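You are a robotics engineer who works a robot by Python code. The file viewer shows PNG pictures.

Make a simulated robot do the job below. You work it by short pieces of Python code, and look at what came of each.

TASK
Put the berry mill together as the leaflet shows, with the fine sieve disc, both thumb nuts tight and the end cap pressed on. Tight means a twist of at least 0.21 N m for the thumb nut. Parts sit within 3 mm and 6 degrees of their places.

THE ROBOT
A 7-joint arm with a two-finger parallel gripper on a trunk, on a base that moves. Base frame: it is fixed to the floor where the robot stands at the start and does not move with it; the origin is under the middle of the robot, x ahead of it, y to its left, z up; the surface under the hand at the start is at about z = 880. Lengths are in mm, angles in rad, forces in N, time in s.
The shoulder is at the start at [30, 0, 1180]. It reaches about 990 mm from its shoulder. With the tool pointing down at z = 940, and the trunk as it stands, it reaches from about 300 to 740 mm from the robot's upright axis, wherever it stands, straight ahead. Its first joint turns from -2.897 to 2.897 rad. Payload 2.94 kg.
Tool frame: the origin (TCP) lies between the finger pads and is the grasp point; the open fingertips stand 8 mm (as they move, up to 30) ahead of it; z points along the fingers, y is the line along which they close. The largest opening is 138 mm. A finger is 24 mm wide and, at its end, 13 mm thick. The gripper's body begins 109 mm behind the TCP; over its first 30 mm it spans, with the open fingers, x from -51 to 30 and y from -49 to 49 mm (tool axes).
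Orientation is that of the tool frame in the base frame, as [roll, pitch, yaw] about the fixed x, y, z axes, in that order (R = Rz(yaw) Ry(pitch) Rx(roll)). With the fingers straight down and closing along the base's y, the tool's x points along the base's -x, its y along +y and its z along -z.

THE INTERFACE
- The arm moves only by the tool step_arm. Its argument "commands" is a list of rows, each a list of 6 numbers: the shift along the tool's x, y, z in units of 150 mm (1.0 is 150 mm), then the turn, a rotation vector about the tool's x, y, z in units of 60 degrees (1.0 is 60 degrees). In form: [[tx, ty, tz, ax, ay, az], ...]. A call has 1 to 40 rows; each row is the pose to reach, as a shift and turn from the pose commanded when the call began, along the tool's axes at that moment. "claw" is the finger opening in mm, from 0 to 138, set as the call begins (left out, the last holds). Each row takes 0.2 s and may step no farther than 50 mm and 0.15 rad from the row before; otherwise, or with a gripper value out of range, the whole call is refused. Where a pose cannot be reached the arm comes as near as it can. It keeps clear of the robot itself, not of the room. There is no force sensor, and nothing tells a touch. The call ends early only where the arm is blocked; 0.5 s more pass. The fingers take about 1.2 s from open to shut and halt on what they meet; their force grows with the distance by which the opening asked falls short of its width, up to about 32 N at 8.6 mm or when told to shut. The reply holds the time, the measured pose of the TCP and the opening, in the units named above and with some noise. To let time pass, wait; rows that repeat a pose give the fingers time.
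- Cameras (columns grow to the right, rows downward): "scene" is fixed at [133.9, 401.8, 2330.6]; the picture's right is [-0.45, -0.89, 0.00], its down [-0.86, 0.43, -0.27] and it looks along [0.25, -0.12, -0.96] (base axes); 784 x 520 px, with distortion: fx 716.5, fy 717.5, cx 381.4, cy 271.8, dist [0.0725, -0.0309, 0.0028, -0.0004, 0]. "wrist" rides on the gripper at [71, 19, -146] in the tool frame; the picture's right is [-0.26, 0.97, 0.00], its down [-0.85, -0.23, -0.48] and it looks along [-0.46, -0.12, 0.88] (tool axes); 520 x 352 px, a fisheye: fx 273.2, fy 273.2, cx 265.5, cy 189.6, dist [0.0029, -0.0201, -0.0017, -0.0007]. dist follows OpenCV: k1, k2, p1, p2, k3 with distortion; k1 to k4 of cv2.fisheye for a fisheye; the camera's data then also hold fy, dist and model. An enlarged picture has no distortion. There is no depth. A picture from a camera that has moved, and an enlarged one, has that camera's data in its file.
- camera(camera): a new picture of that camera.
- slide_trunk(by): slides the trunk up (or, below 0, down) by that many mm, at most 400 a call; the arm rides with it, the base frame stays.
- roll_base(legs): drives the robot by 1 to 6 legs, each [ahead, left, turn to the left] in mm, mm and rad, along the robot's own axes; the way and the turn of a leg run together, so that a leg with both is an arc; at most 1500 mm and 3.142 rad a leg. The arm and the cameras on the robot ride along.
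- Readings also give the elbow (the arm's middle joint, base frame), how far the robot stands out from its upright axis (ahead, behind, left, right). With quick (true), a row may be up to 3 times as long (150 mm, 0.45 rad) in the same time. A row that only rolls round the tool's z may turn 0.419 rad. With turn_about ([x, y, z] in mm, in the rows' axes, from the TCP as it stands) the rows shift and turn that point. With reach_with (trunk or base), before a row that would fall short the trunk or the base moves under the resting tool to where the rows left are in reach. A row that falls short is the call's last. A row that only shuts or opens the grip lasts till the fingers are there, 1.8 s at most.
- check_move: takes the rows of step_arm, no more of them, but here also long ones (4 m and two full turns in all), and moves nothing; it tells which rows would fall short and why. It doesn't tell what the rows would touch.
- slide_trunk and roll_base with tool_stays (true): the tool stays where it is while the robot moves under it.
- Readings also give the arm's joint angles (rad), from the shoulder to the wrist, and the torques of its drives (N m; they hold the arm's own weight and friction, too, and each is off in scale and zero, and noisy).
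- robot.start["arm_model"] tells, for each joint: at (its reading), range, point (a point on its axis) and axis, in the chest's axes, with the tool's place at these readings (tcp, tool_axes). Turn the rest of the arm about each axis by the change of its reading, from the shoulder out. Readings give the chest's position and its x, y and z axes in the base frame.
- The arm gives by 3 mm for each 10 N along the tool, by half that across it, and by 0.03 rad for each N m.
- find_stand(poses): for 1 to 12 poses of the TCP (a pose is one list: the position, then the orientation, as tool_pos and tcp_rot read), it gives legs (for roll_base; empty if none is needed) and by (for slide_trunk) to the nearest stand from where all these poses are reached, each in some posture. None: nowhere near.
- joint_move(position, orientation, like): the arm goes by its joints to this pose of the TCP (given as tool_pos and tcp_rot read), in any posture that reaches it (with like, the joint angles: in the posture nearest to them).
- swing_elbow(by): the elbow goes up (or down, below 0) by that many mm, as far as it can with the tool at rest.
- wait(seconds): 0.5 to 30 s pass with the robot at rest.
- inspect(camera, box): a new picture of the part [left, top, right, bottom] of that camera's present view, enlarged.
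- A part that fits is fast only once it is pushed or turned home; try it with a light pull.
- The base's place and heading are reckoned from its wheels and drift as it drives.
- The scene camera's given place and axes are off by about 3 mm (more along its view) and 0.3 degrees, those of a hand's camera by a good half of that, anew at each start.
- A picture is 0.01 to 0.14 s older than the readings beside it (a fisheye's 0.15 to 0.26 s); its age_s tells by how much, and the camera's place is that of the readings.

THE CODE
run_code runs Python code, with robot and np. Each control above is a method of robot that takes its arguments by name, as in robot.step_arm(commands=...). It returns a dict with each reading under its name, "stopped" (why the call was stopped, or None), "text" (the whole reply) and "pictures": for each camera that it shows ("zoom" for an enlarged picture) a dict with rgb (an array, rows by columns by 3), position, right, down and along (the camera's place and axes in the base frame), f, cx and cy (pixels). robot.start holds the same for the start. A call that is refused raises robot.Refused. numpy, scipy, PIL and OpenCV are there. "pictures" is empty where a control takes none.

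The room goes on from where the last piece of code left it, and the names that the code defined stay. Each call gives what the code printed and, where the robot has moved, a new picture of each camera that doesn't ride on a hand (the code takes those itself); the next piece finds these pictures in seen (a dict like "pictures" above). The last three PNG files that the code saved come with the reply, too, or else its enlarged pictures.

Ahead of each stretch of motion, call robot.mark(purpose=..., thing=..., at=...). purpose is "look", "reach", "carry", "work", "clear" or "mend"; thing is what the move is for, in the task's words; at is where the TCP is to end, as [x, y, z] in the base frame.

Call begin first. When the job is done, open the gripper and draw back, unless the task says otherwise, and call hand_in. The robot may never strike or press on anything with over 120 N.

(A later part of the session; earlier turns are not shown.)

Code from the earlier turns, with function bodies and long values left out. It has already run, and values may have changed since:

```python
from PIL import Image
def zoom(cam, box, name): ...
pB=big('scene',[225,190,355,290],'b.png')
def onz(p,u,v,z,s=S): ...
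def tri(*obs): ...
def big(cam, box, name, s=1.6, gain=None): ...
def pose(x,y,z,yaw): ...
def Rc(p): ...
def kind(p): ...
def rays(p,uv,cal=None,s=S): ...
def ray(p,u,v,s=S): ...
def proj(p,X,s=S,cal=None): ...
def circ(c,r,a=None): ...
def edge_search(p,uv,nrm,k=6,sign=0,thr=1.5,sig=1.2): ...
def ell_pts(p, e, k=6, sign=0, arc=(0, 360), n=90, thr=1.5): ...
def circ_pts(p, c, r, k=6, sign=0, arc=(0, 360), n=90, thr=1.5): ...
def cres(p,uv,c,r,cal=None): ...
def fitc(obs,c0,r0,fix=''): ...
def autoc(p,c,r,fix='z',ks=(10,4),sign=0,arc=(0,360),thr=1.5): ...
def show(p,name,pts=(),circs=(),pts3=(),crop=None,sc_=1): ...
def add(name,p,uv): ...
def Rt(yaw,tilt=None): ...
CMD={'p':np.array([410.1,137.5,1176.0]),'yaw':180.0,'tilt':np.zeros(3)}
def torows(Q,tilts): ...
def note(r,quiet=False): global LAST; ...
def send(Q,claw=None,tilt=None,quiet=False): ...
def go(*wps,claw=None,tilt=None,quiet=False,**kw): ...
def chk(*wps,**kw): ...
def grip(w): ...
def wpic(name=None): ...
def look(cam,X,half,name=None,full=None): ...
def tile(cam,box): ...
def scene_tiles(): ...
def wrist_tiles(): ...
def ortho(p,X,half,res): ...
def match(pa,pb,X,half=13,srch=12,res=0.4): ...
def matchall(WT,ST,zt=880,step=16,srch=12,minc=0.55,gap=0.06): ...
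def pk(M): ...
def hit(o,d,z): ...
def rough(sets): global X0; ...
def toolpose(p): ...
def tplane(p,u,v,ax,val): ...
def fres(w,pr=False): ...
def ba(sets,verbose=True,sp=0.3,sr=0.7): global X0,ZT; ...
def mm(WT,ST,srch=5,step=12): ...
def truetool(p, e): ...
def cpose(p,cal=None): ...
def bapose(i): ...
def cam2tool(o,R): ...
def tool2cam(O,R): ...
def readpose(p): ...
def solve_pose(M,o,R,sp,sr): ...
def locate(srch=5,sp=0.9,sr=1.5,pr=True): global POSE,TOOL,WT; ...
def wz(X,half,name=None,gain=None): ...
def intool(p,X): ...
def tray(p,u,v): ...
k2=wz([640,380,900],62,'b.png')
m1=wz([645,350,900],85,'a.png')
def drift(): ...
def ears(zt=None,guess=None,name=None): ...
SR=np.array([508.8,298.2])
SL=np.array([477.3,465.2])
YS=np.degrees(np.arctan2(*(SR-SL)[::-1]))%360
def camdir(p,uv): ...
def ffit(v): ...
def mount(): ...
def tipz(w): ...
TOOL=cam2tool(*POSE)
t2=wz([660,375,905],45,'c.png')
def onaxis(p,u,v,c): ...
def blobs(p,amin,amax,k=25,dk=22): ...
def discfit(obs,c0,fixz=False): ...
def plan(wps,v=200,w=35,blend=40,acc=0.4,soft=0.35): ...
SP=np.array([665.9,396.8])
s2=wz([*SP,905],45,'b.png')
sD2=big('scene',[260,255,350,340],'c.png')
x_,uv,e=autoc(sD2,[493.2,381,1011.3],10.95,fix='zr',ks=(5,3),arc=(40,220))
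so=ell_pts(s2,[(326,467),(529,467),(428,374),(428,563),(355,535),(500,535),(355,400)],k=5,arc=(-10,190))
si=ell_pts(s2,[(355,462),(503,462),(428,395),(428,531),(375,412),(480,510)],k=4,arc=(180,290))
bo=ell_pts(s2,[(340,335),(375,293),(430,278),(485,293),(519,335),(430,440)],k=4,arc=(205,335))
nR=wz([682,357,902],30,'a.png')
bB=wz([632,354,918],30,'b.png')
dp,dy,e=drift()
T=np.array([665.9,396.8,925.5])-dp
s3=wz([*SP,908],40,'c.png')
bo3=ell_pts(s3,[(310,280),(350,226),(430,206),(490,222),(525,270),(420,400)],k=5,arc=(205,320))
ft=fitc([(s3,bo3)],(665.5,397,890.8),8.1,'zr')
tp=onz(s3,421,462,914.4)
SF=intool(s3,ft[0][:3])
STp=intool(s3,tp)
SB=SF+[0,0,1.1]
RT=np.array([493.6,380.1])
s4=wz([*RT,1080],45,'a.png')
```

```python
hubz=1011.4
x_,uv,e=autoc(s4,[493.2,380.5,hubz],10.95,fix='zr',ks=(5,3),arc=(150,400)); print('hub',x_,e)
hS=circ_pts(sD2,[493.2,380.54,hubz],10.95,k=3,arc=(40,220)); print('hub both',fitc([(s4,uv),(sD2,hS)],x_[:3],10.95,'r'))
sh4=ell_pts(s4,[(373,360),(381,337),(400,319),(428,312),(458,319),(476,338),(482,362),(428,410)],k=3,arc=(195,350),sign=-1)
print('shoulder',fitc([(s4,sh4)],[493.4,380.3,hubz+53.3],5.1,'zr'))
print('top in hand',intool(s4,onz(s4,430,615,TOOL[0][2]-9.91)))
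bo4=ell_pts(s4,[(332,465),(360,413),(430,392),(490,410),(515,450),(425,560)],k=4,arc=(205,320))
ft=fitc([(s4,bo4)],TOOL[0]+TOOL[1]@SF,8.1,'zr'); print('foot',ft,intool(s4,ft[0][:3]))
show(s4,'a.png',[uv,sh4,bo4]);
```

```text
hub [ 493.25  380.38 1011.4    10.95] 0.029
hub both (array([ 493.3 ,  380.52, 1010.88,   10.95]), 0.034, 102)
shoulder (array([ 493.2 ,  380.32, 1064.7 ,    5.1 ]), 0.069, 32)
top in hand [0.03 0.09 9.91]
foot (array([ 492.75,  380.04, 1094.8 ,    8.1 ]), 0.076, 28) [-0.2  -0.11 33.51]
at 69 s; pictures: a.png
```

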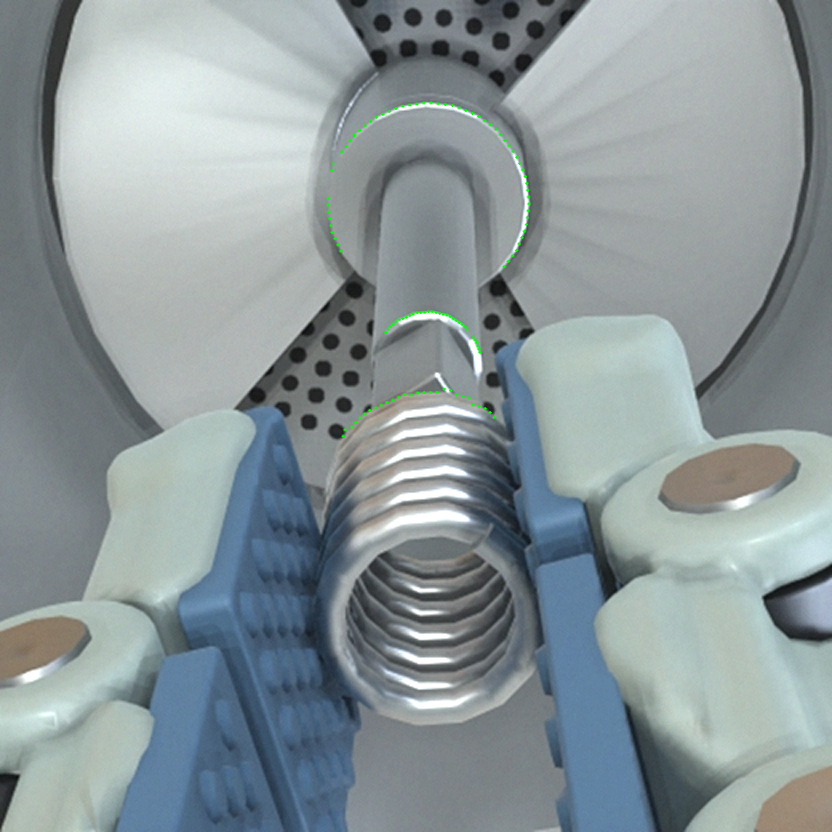

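```python
xy=CMD['p'][:2]+[0.5,0.25]
robot.mark(purpose='carry',thing='spring',at=[493.3,380.4,1046])
r=go((*xy,1122,265,15),(xy[0]-0.2,xy[1],1092,265,25),blend=2)
locate(); print('spring bottom',TOOL[0]+TOOL[1]@SB,'top',TOOL[0]+TOOL[1]@STp)
s6=wz([*RT,1055],45,'a.png')
x_,uv,e=autoc(s6,[493.2,380.5,1011.1],10.95,fix='zr',ks=(5,3),arc=(150,400)); print('hub',x_,e)
```

```text
t 71.7 stop None cmd [ 493.9   380.35 1092.  ] 265.0 | pos-cmd [-4.2  -2.55  0.8 ] rot err mrad [-1.  3.  0.] w 16.8
   q [-0.202, 0.216, 0.026, 1.925, -0.01, 1.002, -1.246] tau [0.12, -16.11, -0.31, -7.28, -0.1, -0.16, 0.1]
located: n 502 inl 417 corr [-0.59 -1.07 -0.17  2.22 -1.76  0.07] sd [0.08 0.06 0.03 0.11 0.19 0.06]
   tool [ 494.21  380.97 1092.86] tool-cmd [0.31 0.62 0.86] rot-cmd mrad [-0.23  3.39 -3.29]
spring bottom [ 494.17  381.13 1058.25] top [ 494.17  381.05 1082.95]
hub [ 493.33  380.49 1011.1    10.95] 0.035
at 72 s; pictures: scene, a.png
```

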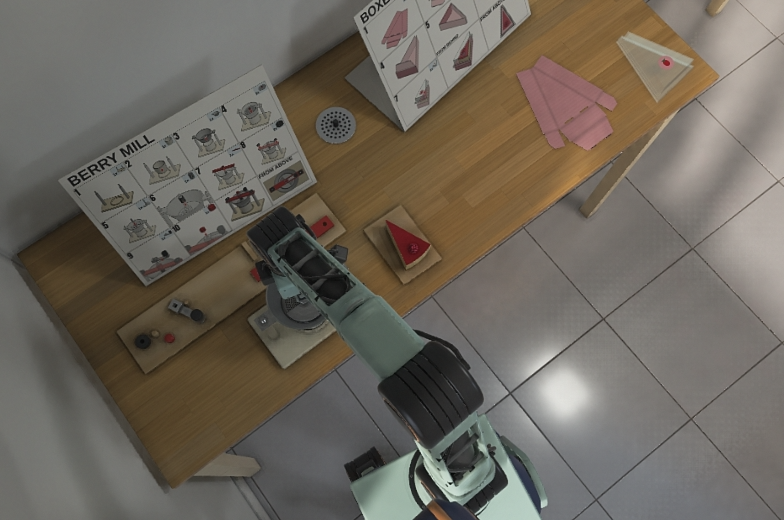

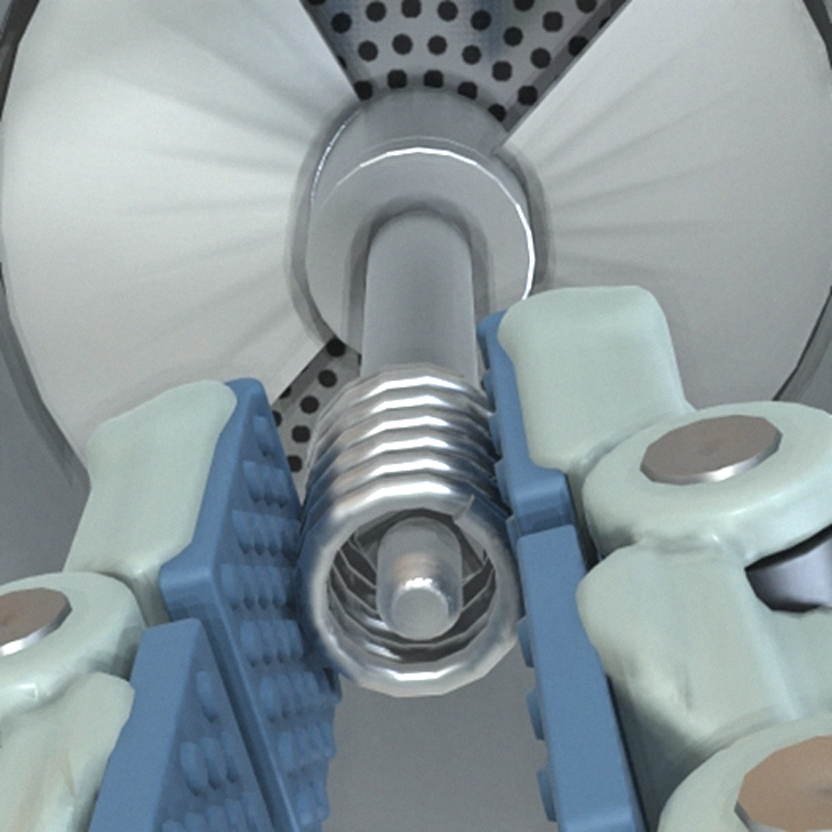

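```python
xy=CMD['p'][:2]+[-1.0,-0.65]
robot.mark(purpose='carry',thing='spring',at=[493.3,380.4,1046])
r=go((*xy,1086,265,30),(*xy,1052,265,50),(*xy,1045.5,265,18),blend=2)
locate(); print('spring bottom',TOOL[0]+TOOL[1]@SB,'top',TOOL[0]+TOOL[1]@STp)
s7=wz([*RT,1050],60,'a.png')
x_,uv,e=autoc(s7,[493.2,380.5,1011.1],10.95,fix='zr',ks=(5,3),arc=(220,320)); print('hub',x_,e)
# bridge and nut from earlier pictures
bo_,uv,e=autoc(bB,[632,354.1,918],12,fix='z',ks=(14,5)); print('boss outer',bo_,e)
bi_,uv,e=autoc(bB,[632,354.1,918],5.7,fix='z',ks=(14,5),arc=(150,320)); print('boss inner',bi_,e)
print('bridge width',np.linalg.norm(onz(pB,928,210,897.6)-onz(pB,993,292,897.6)),onz(bB,0,180,897.6),onz(bB,480,5,897.6))
hR=np.array([649.55,271.0]); hL=np.array([614.56,437.35]); print((hR+hL)/2,np.degrees(np.arctan2(*(hR-hL)[::-1]))%360,np.linalg.norm(hR-hL))
V=np.array([onz(nR,*q,902.4) for q in[(411,195),(537,219),(636,305),(683,431),(665,556),(588,652),(474,688),(354,664),(256,587),(206,467),(217,341),(291,239)]])
NRc=V.mean(0); print('nutR',NRc,np.hypot(*(V-NRc)[:,:2].T),np.degrees(np.arctan2(*(V-NRc)[:,1::-1].T))%30)
print('nut hole',autoc(nR,NRc,4.4,fix='z',ks=(10,4))[0])
```

```text
t 73.9 stop None cmd [ 492.9  379.7 1045.5] 265.0 | pos-cmd [-4.5 -3.   0.6] rot err mrad [-1.  3.  0.] w 16.8
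   q [-0.199, 0.278, 0.03, 1.991, -0.014, 0.873, -1.243] tau [-0.06, -16.24, -0.58, -6.59, -0.21, -0.13, 0.14]
located: n 399 inl 349 corr [-0.34  1.68 -1.12 -1.14  0.15 -1.09] sd [0.1  0.08 0.04 0.19 0.28 0.06]
   tool [ 492.46  380.46 1045.81] tool-cmd [-0.44  0.76  0.31] rot-cmd mrad [-1.4   4.18 -3.58]
spring bottom [ 492.39  380.58 1011.21] top [ 492.41  380.53 1035.91]
hub [ 492.84  380.77 1011.1    10.95] 0.034
boss outer [632.1  354.25 918.    11.95] 0.03
boss inner [632.08 354.29 918.     5.75] 0.013
bridge width 28.029085344328923 [649.91 337.89 897.6 ] [621.6  335.49 897.6 ]
[632.05 354.18] 281.8784161420537 169.9900661803507
nutR [681.67 357.76 902.4 ] [14.49 14.58 14.56 14.56 14.66 14.78 14.57 14.52 14.64 14.5  14.52 14.56] [20.4  20.93 21.56 20.94 20.91 20.44 20.48 20.34 20.83 20.55 20.79 20.72]
nut hole [681.74 357.83 902.4    4.41]
at 74 s; pictures: scene, a.png
```

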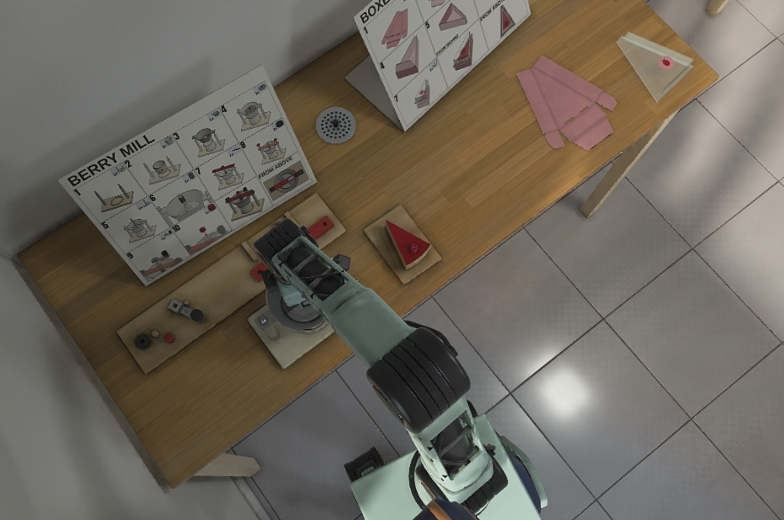

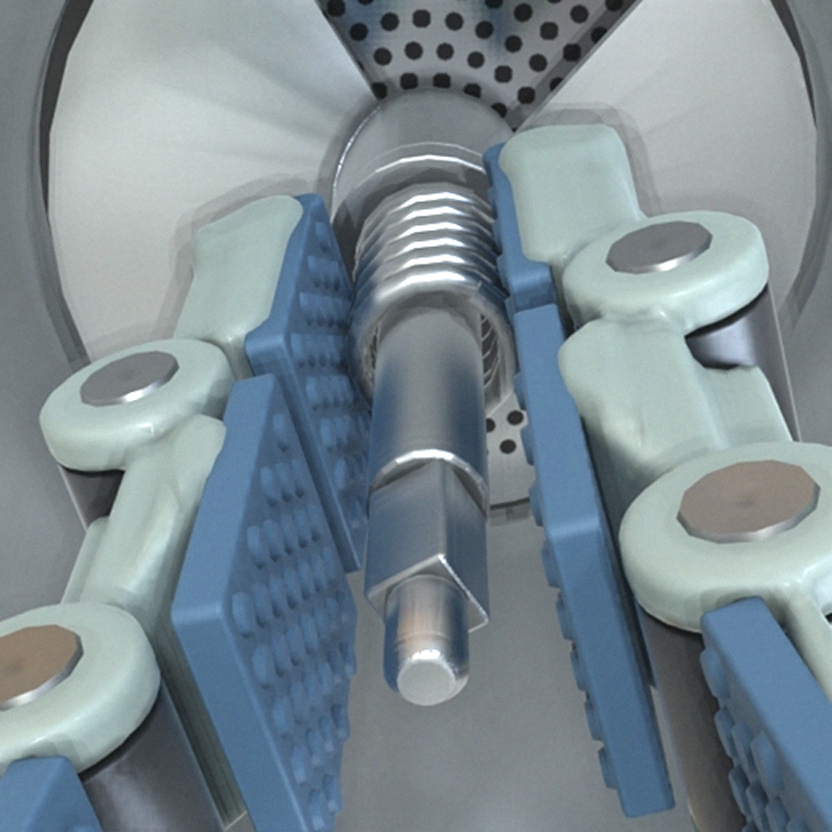

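```python
BR=np.array([632.1,354.25])
robot.mark(purpose='clear',thing='spring',at=[493,380,1130])
r=grip(35)
robot.mark(purpose='reach',thing='bridge',at=[632.1,354.25,930])
r=go((*CMD['p'][:2],1150,267),(628,355,1140,279),(*BR,955,282.1,160),blend=35)
locate(); W=wpic('a.png'); b1=wz([*BR,910],40,'b.png')
x_,uv,e=autoc(b1,[*BR,918],5.75,fix='z',ks=(10,4),arc=(200,340)); print('boss inner',x_,e)
def bholes(zt,name=None,c=None):
    out=[];ims=[];O,R=TOOL
    for sx in (85,-85):
        g=O+R@np.array([sx,0,zt]); p=wz(g,30)
        a,uv,e=autoc(p,g,4.8,fix='z',ks=(22,10,5)); out.append(a); ims.append(show(p,None,[uv]))
        print('hole',a,e,'tool',intool(p,a[:3]))
    if name: Image.fromarray(np.hstack(ims)).save(name)
    return out
BH=bholes(TOOL[0][2]-897.6,'c.png')
```

```text
t 74.6 stop None cmd [ 492.9  379.7 1045.5] 265.0 | pos-cmd [-4.5 -3.   0.5] rot err mrad [-1.  3.  0.] w 34.8
   q [-0.201, 0.278, 0.03, 1.991, -0.014, 0.873, -1.243] tau [0.19, -16.88, -0.69, -6.44, -0.2, 0.02, 0.02]
t 78.0 stop None cmd [632.1  354.25 955.  ] 282.1 | pos-cmd [-5.   -2.15  0.8 ] rot err mrad [-6. -0. -1.] w 35.3
   q [-0.103, 0.724, 0.033, 1.55, -0.04, 0.866, -1.621] tau [0.09, -24.74, -0.35, -6.38, -0.26, -0.13, 0.05]
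located: n 162 inl 150 corr [-0.01 -0.6   0.1  -0.73  1.54 -0.  ] sd [0.13 0.19 0.08 0.83 0.39 0.24]
   tool [630.76 354.4  954.44] tool-cmd [-1.34  0.15 -0.56] rot-cmd mrad [-8.41  0.95 -4.24]
boss inner [631.76 354.23 918.     5.75] 0.014
hole [648.86 271.53 898.51   4.35] 0.101 tool [84.23 -0.7  56.83]
hole [614.15 437.83 896.7    4.82] 0.043 tool [-85.67  -0.9   56.83]
at 78 s; pictures: scene, a.png, b.png, c.png
```

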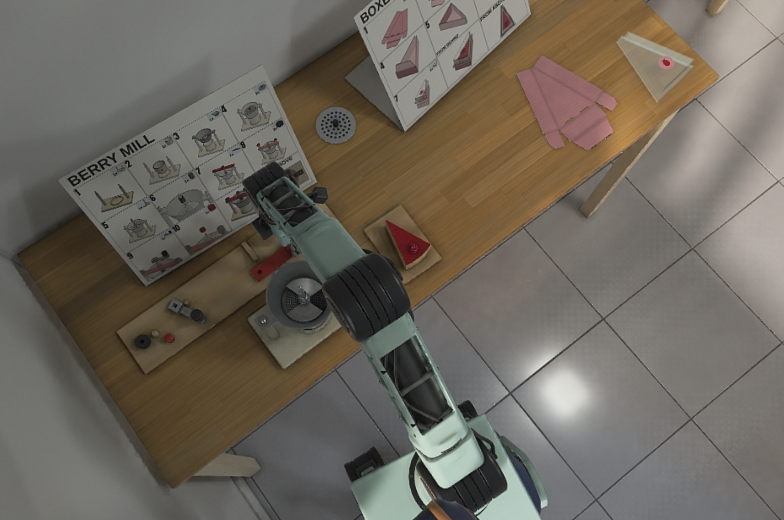

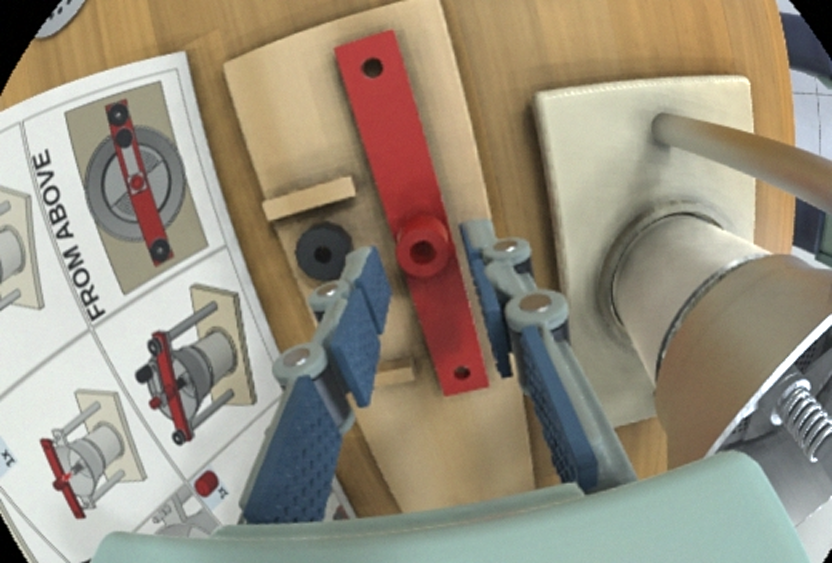

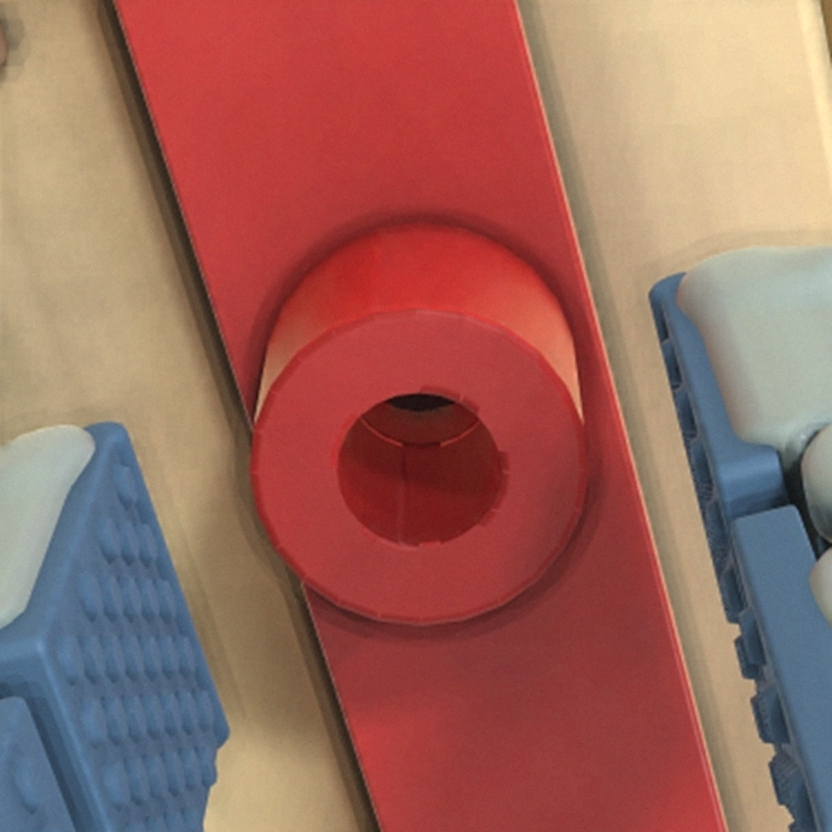

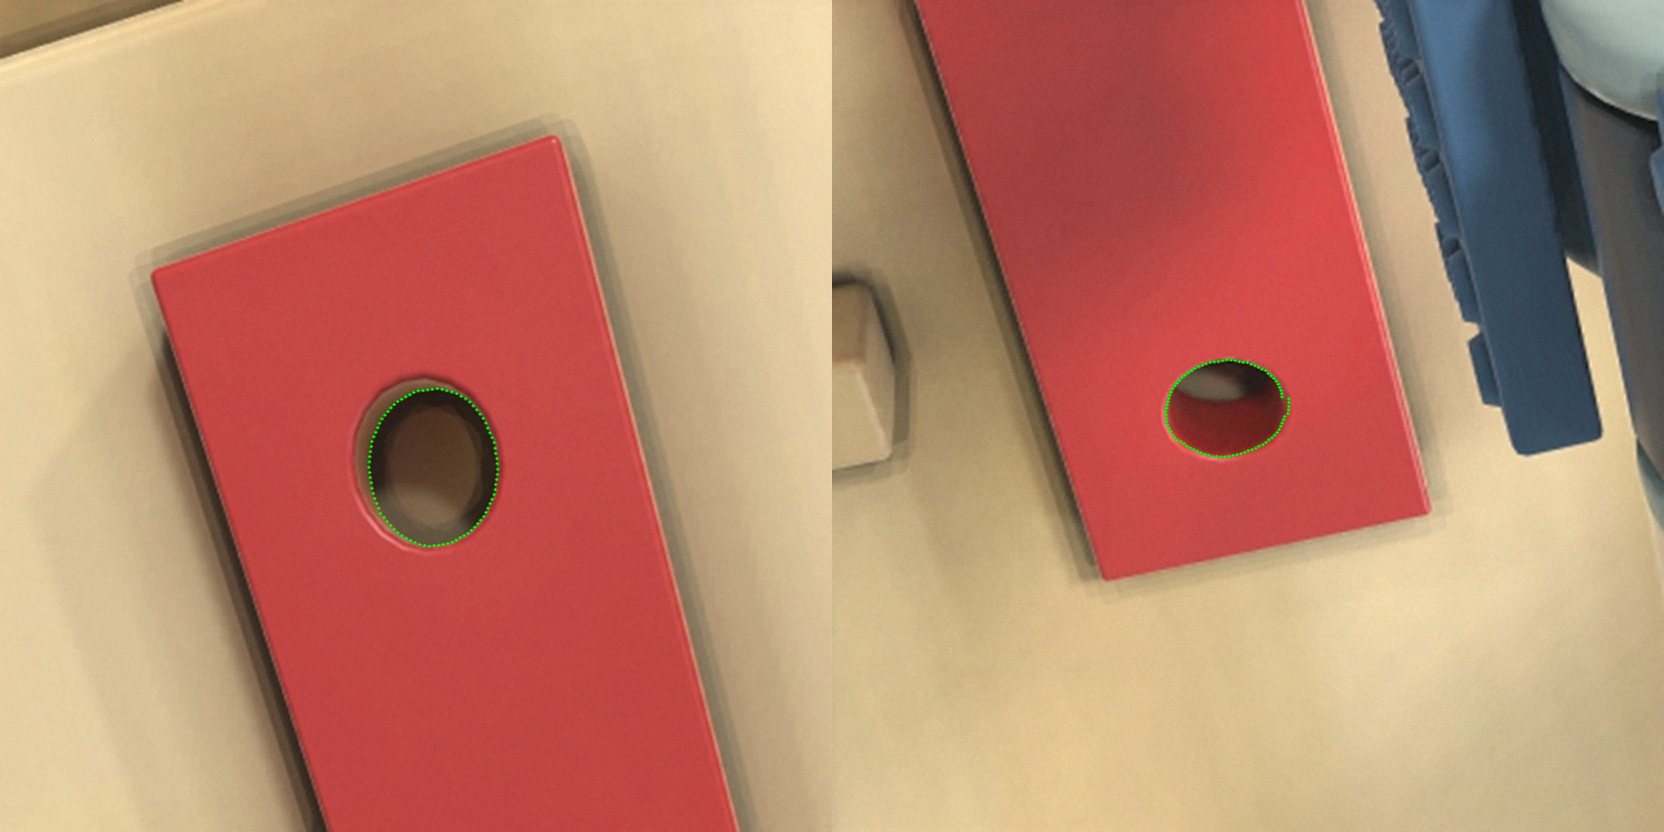

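```python
dp,dy,e=drift()
T=np.array([631.9,354.25,930.0])-dp
robot.mark(purpose='reach',thing='bridge',at=[float(v) for v in T])
r=go((*T,282.1),v=50,tilt=[0.003,-0.002,0])
r=grip(16)
locate()
def bends(name=None,zt=None):
    O,R=TOOL; P=[wz(O+R@np.array([sx,0,zt]),30) for sx in (88,-88)]
    if name: Image.fromarray(np.hstack([p['im'] for p in P])).save(name)
    return P
BZ=TOOL[0][2]-897.6; be0=bends('a.png',BZ); b2=wz([*BR,910],40,'b.png')
x_,uv,e=autoc(b2,[*BR,918],5.75,fix='zr',ks=(10,4),arc=(200,340)); print('boss inner',x_,e,intool(b2,x_[:3])); BOT=intool(b2,x_[:3])
sD3=big('scene',[260,255,350,340],'c.png')
```

```text
t 79.7 stop None cmd [633.24 354.1  930.56] 282.1 | pos-cmd [-5.14 -2.1   0.34] rot err mrad [ 0.  2. -2.] w 35.3
   q [-0.091, 0.77, 0.042, 1.548, -0.037, 0.826, -1.632] tau [-0.04, -25.06, -0.14, -6.99, -0.19, -0.07, 0.08]
t 80.4 stop None cmd [633.24 354.1  930.56] 282.1 | pos-cmd [-5.24 -2.1   0.34] rot err mrad [ 0.  2. -2.] w 23.7
   q [-0.091, 0.77, 0.042, 1.548, -0.037, 0.826, -1.632] tau [0.33, -25.89, -0.38, -6.29, -0.23, -0.09, 0.05]
located: n 152 inl 143 corr [ 1.3  -0.12 -0.98  0.18 -0.51  0.13] sd [0.1  0.11 0.05 0.54 0.32 0.22]
   tool [632.17 354.15 930.04] tool-cmd [-1.07  0.05 -0.52] rot-cmd mrad [ 0.03  3.64 -4.83]
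boss inner [632.02 354.23 918.     5.75] 0.016 [-0.07  0.12 12.04]
at 80 s; pictures: scene, a.png, b.png, c.png
```

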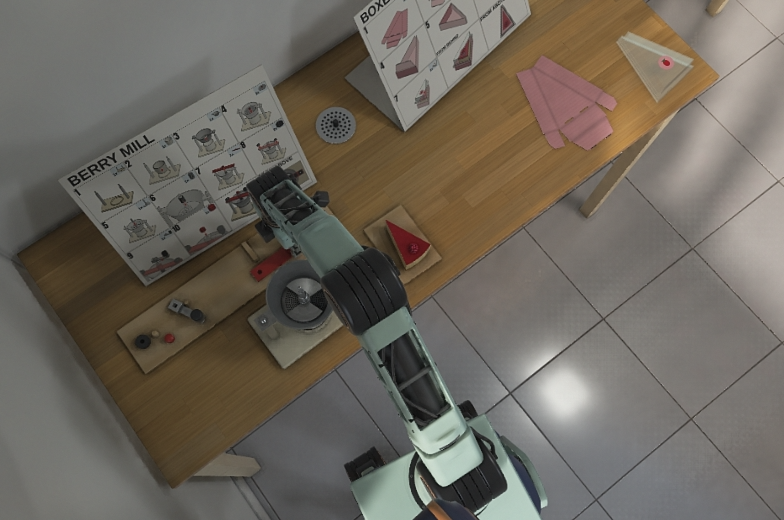

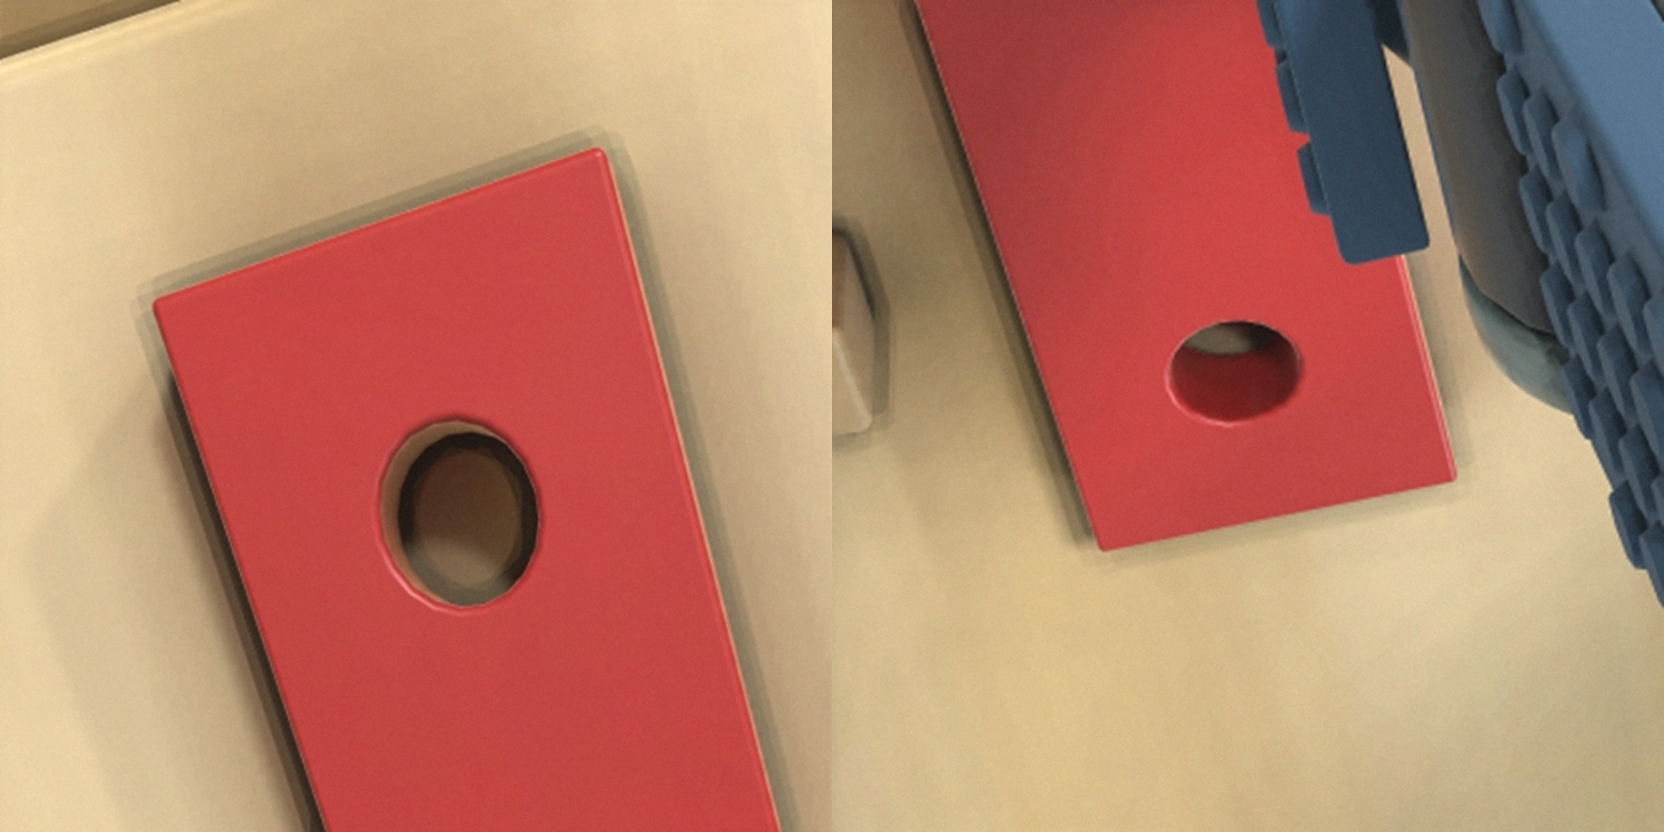

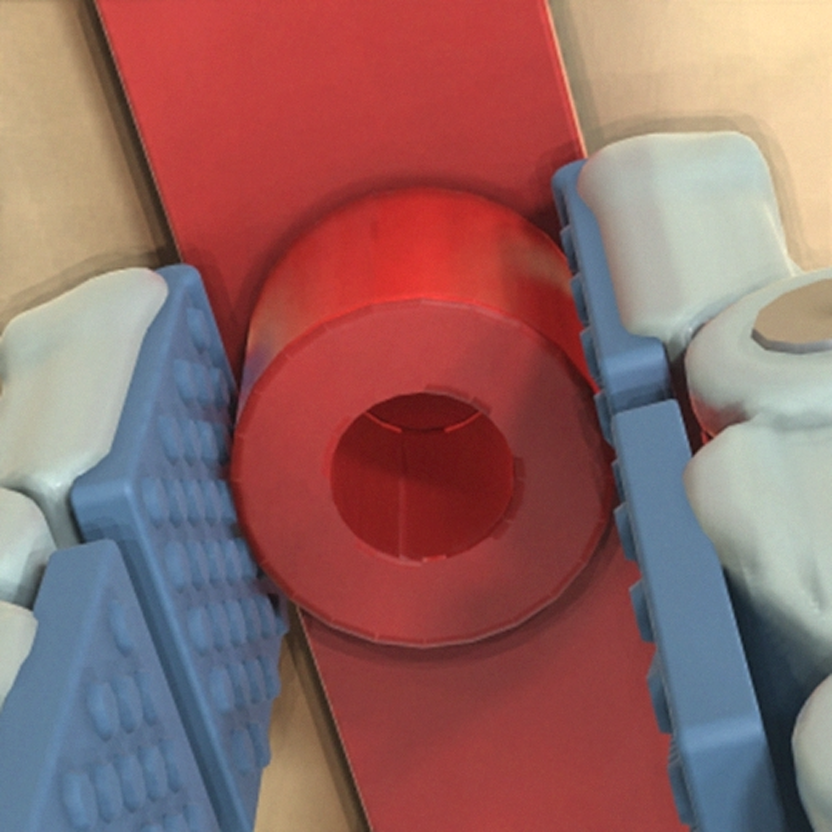

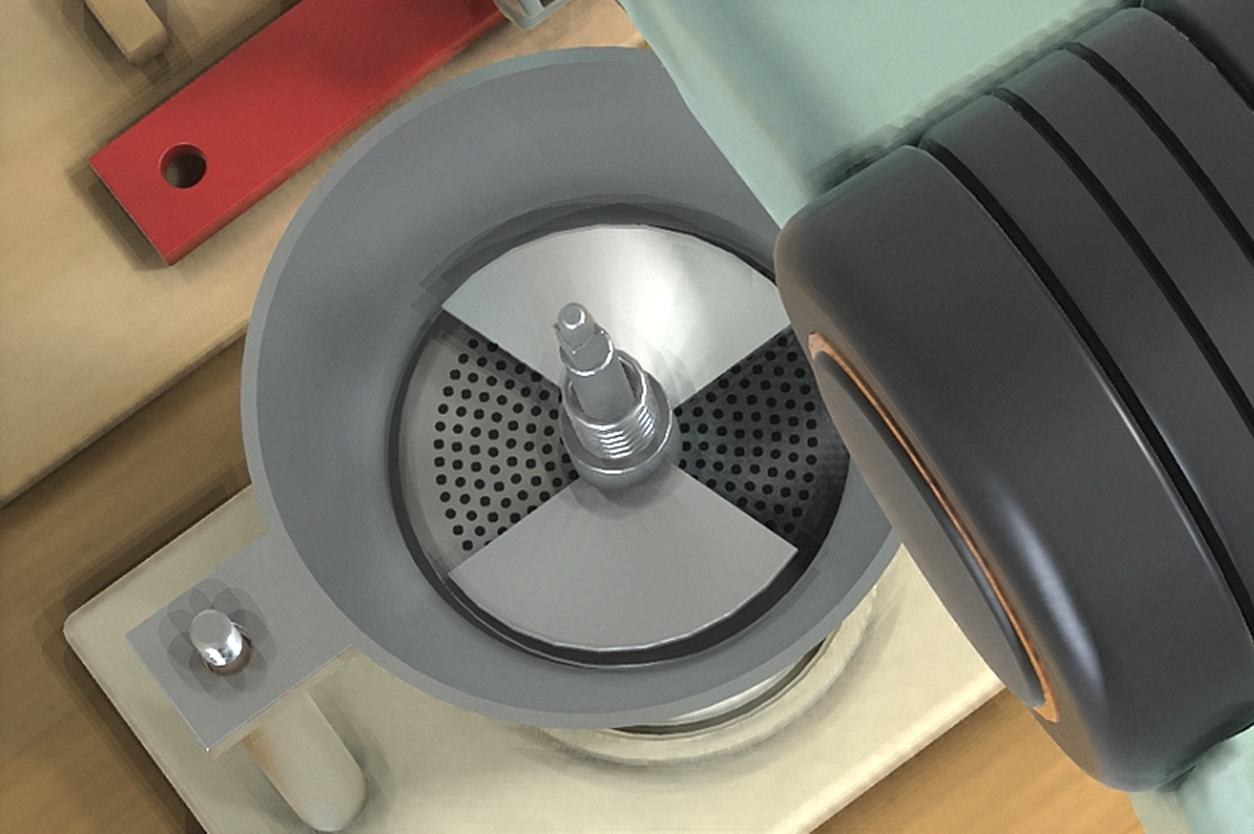

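```python
HN=intool(be0[0],onz(be0[0],461,515,897.6)); HF=intool(be0[1],onz(be0[1],1234-832,373,897.6)); print(HN,HF,np.linalg.norm(HN-HF))
print('tip',onz(sD3,573,315,1086.6))
BC=np.array([493.1,381.05])
robot.mark(purpose='carry',thing='bridge',at=[493.1,381.1,1077])
r=go((*CMD['p'][:2],1160,282),(BC[0]+0.7,BC[1]-0.2,1165,YS+0.25),(BC[0]+0.7,BC[1]-0.2,1131,YS+0.25,80),blend=45,v=170)
locate(); be1=bends('a.png',BZ); W=wpic('b.png'); b3=wz(TOOL[0]-[0,0,20],40,'c.png')
for nm,X in(('near',HN),('far',HF),('boss',BOT)): print(nm,TOOL[0]+TOOL[1]@X)
print(proj(be1[0],TOOL[0]+TOOL[1]@HN),proj(be1[1],TOOL[0]+TOOL[1]@HF)+[832,0])
```

```text
[84.88  0.03 32.16] [-85.16   0.21  32.72] 170.0470372723668
tip [ 493.55  380.1  1086.6 ]
t 83.8 stop None cmd [ 493.8   380.85 1131.  ] 280.9 | pos-cmd [-4.6  -1.85 -0.1 ] rot err mrad [-3.  5. -2.] w 23.7
   q [-0.152, 0.171, 0.082, 1.864, -0.016, 1.108, -1.517] tau [-0.12, -15.74, -0.32, -8.06, -0.26, -0.06, 0.06]
located: n 378 inl 307 corr [ 0.24 -0.58  0.33  0.76  1.3   0.09] sd [0.11 0.08 0.05 0.13 0.25 0.08]
   tool [ 493.06  381.81 1132.28] tool-cmd [-0.74  0.96  1.28] rot-cmd mrad [-2.12  3.79 -3.73]
near [ 508.76  298.44 1100.02]
far [ 476.95  465.48 1099.66]
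boss [ 492.91  381.87 1120.24]
[[461. 515.]] [[1234.  373.]]
at 84 s; pictures: scene, a.png, b.png, c.png
```

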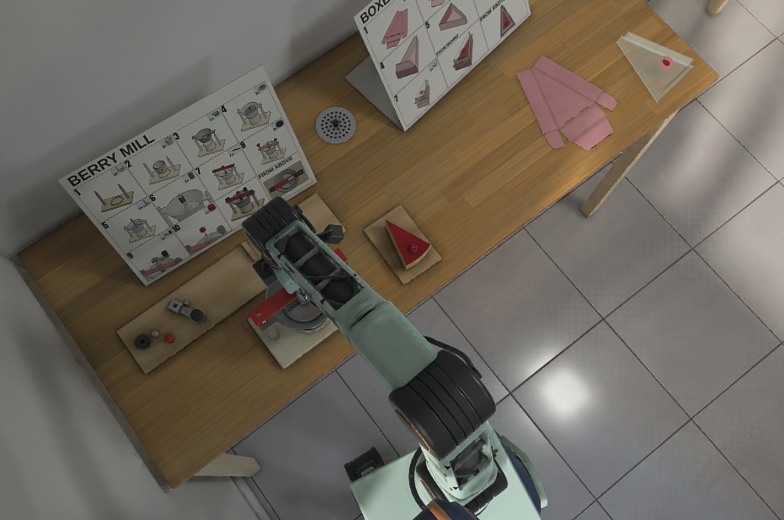

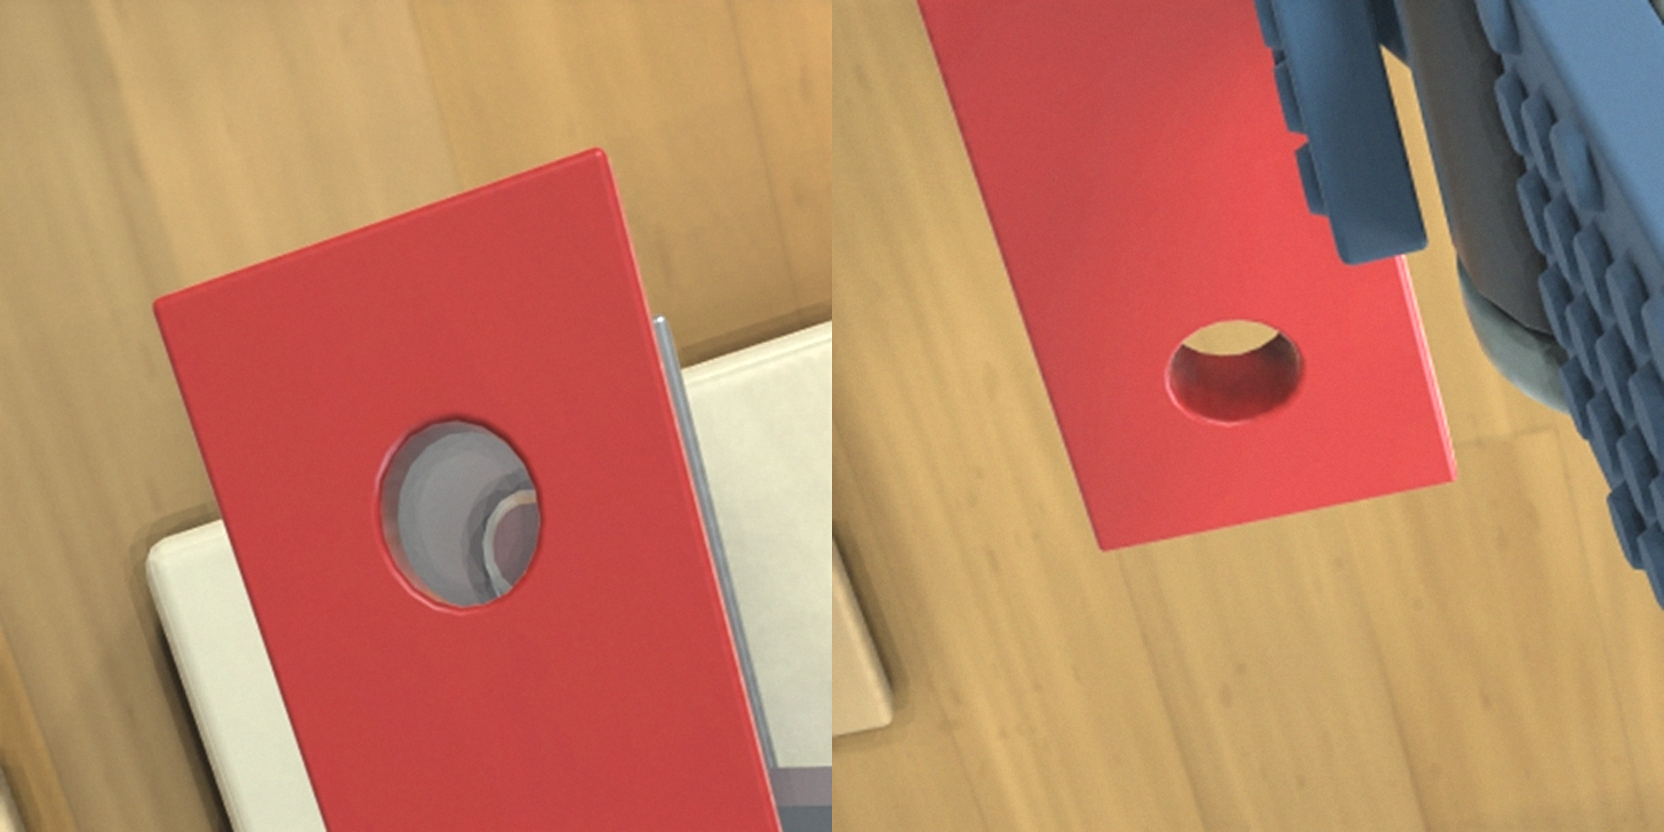

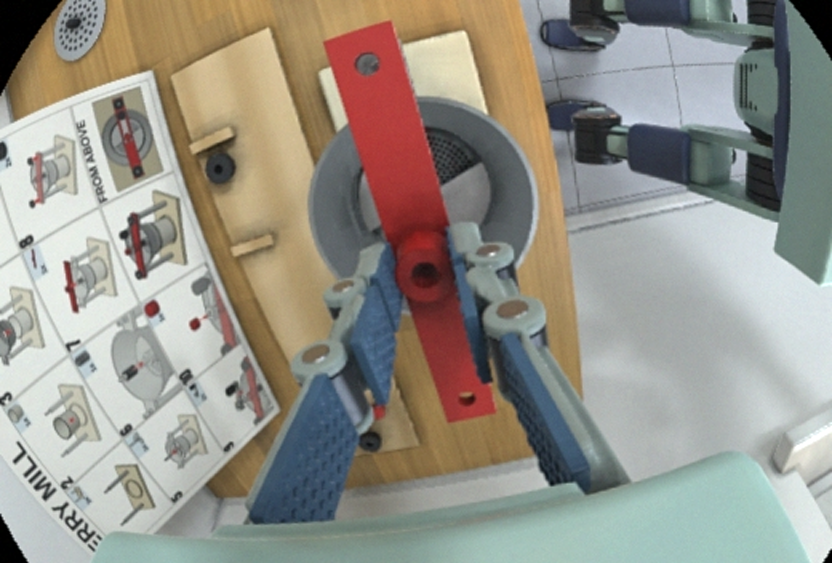

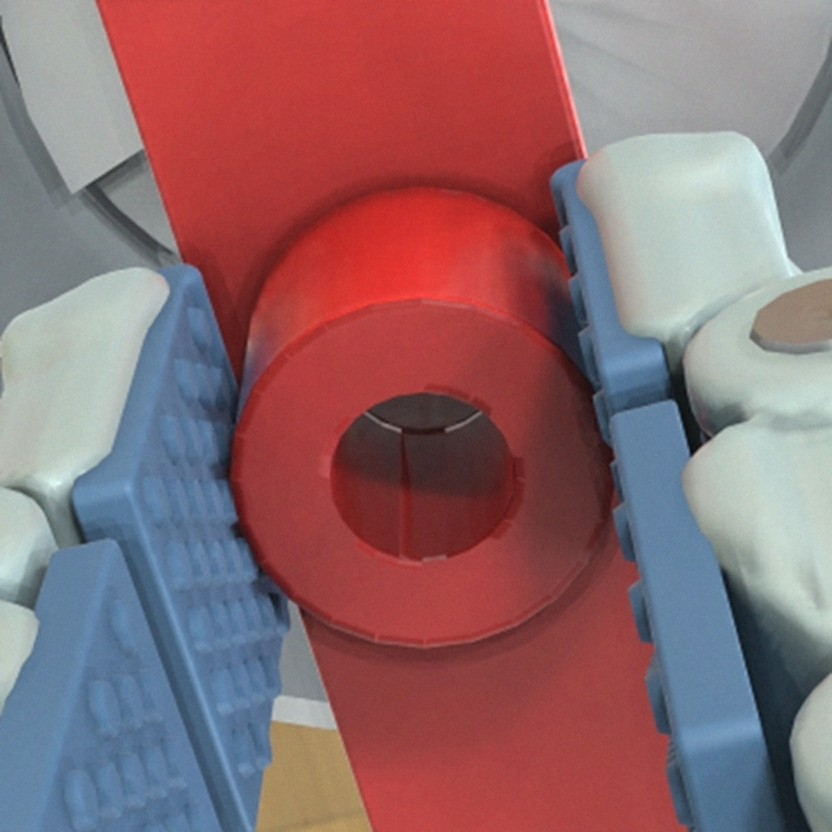

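```python
def bstate():
    P=[TOOL[0]+TOOL[1]@X for X in (HN,HF,BOT)]
    print('near',P[0],P[0][:2]-SR,'far',P[1],P[1][:2]-SL,'mid',(P[0]+P[1])/2); return P
xy=CMD['p'][:2]+[0.2,-1.5]
robot.mark(purpose='carry',thing='bridge',at=[493.1,381.1,1077])
r=go((*xy,1127,CMD['yaw'],12),(*xy,1120.5,CMD['yaw'],15),blend=2)
locate(); P=bstate()
```

```text
t 85.5 stop None cmd [ 494.    379.35 1120.5 ] 280.9 | pos-cmd [-4.   -1.05 -0.4 ] rot err mrad [-3.  5. -2.] w 23.7
   q [-0.15, 0.183, 0.082, 1.881, -0.016, 1.079, -1.52] tau [0.24, -15.86, -0.72, -7.5, -0.24, -0.11, 0.11]
located: n 365 inl 295 corr [-0.7  -1.16 -0.61  0.58 -0.42 -0.77] sd [0.12 0.09 0.06 0.15 0.29 0.08]
   tool [ 493.83  380.53 1120.89] tool-cmd [-0.17  1.18  0.39] rot-cmd mrad [-2.87  3.68 -3.7 ]
near [ 509.54  297.13 1088.69] [ 0.74 -1.07] far [ 477.73  464.18 1088.2 ] [ 0.43 -1.02] mid [ 493.63  380.65 1088.44]
at 86 s; pictures: scene, 720_zoom.png, 721_zoom.png, 722_zoom.png
```

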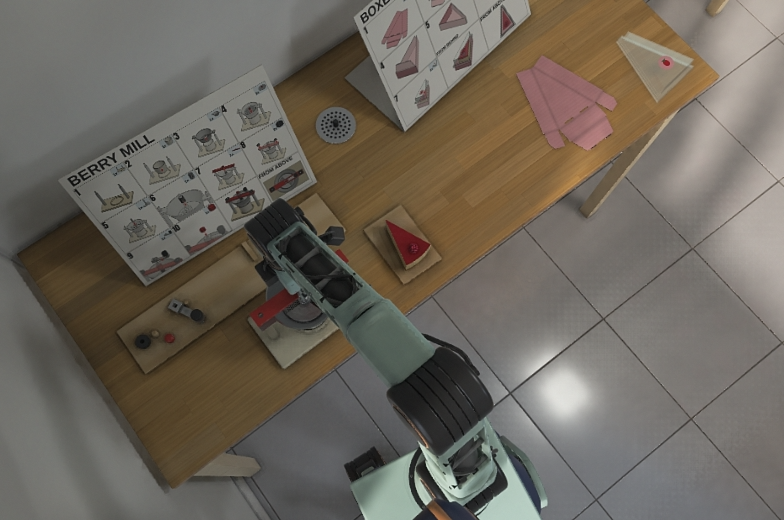

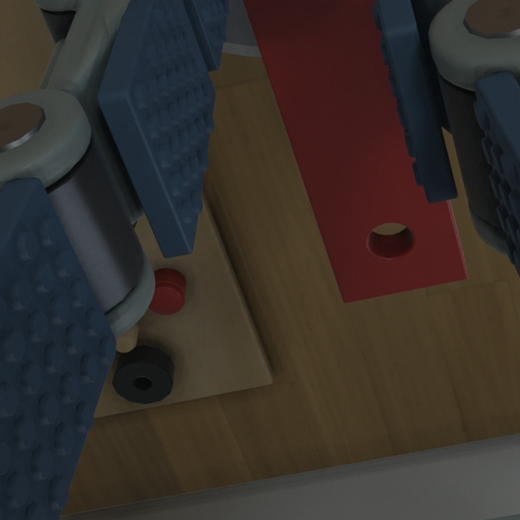

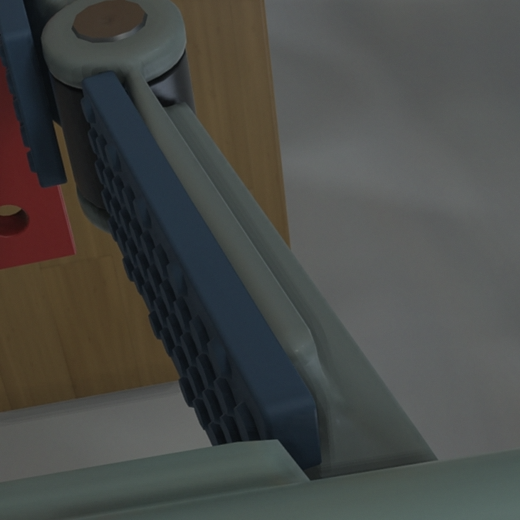

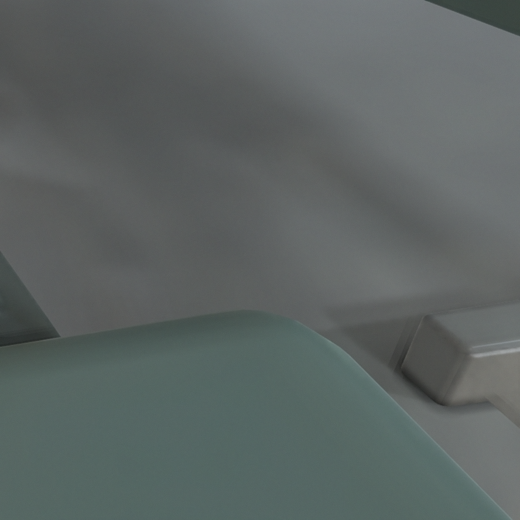

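```python
xy=CMD['p'][:2]+[-0.55,-0.2]
r=go((*xy,1118.5,CMD['yaw'],10),(xy[0]-0.2,xy[1],1103.5,CMD['yaw'],18),(xy[0]-0.35,xy[1]+0.75,1101,CMD['yaw']-0.03,8),blend=1)
locate(); P=bstate(); be2=bends('a.png',BZ); b4_=wz(TOOL[0]-[0,0,20],40,'b.png')
print('stud R seen',proj(be2[0],[*SR,1058.9]))
```

```text
t 88.0 stop None cmd [ 493.1  379.9 1101. ] 280.9 | pos-cmd [-4.2 -2.4  0. ] rot err mrad [-3.  3. -1.] w 23.7
   q [-0.15, 0.199, 0.082, 1.918, -0.019, 1.025, -1.517] tau [0.28, -15.58, -0.4, -8.16, -0.2, -0.09, 0.15]
located: n 362 inl 300 corr [ 0.25  0.19 -0.34  0.07 -0.18 -1.7 ] sd [0.1  0.09 0.06 0.16 0.25 0.09]
   tool [ 492.25  380.5  1100.98] tool-cmd [-0.85  0.6  -0.02] rot-cmd mrad [-2.76  2.53 -3.16]
near [ 507.99  297.1  1068.79] [-0.81 -1.1 ] far [ 476.18  464.15 1068.28] [-1.12 -1.05] mid [ 492.09  380.62 1068.53]
stud R seen [[471.24 545.46]]
at 88 s; pictures: scene, a.png, b.png
```

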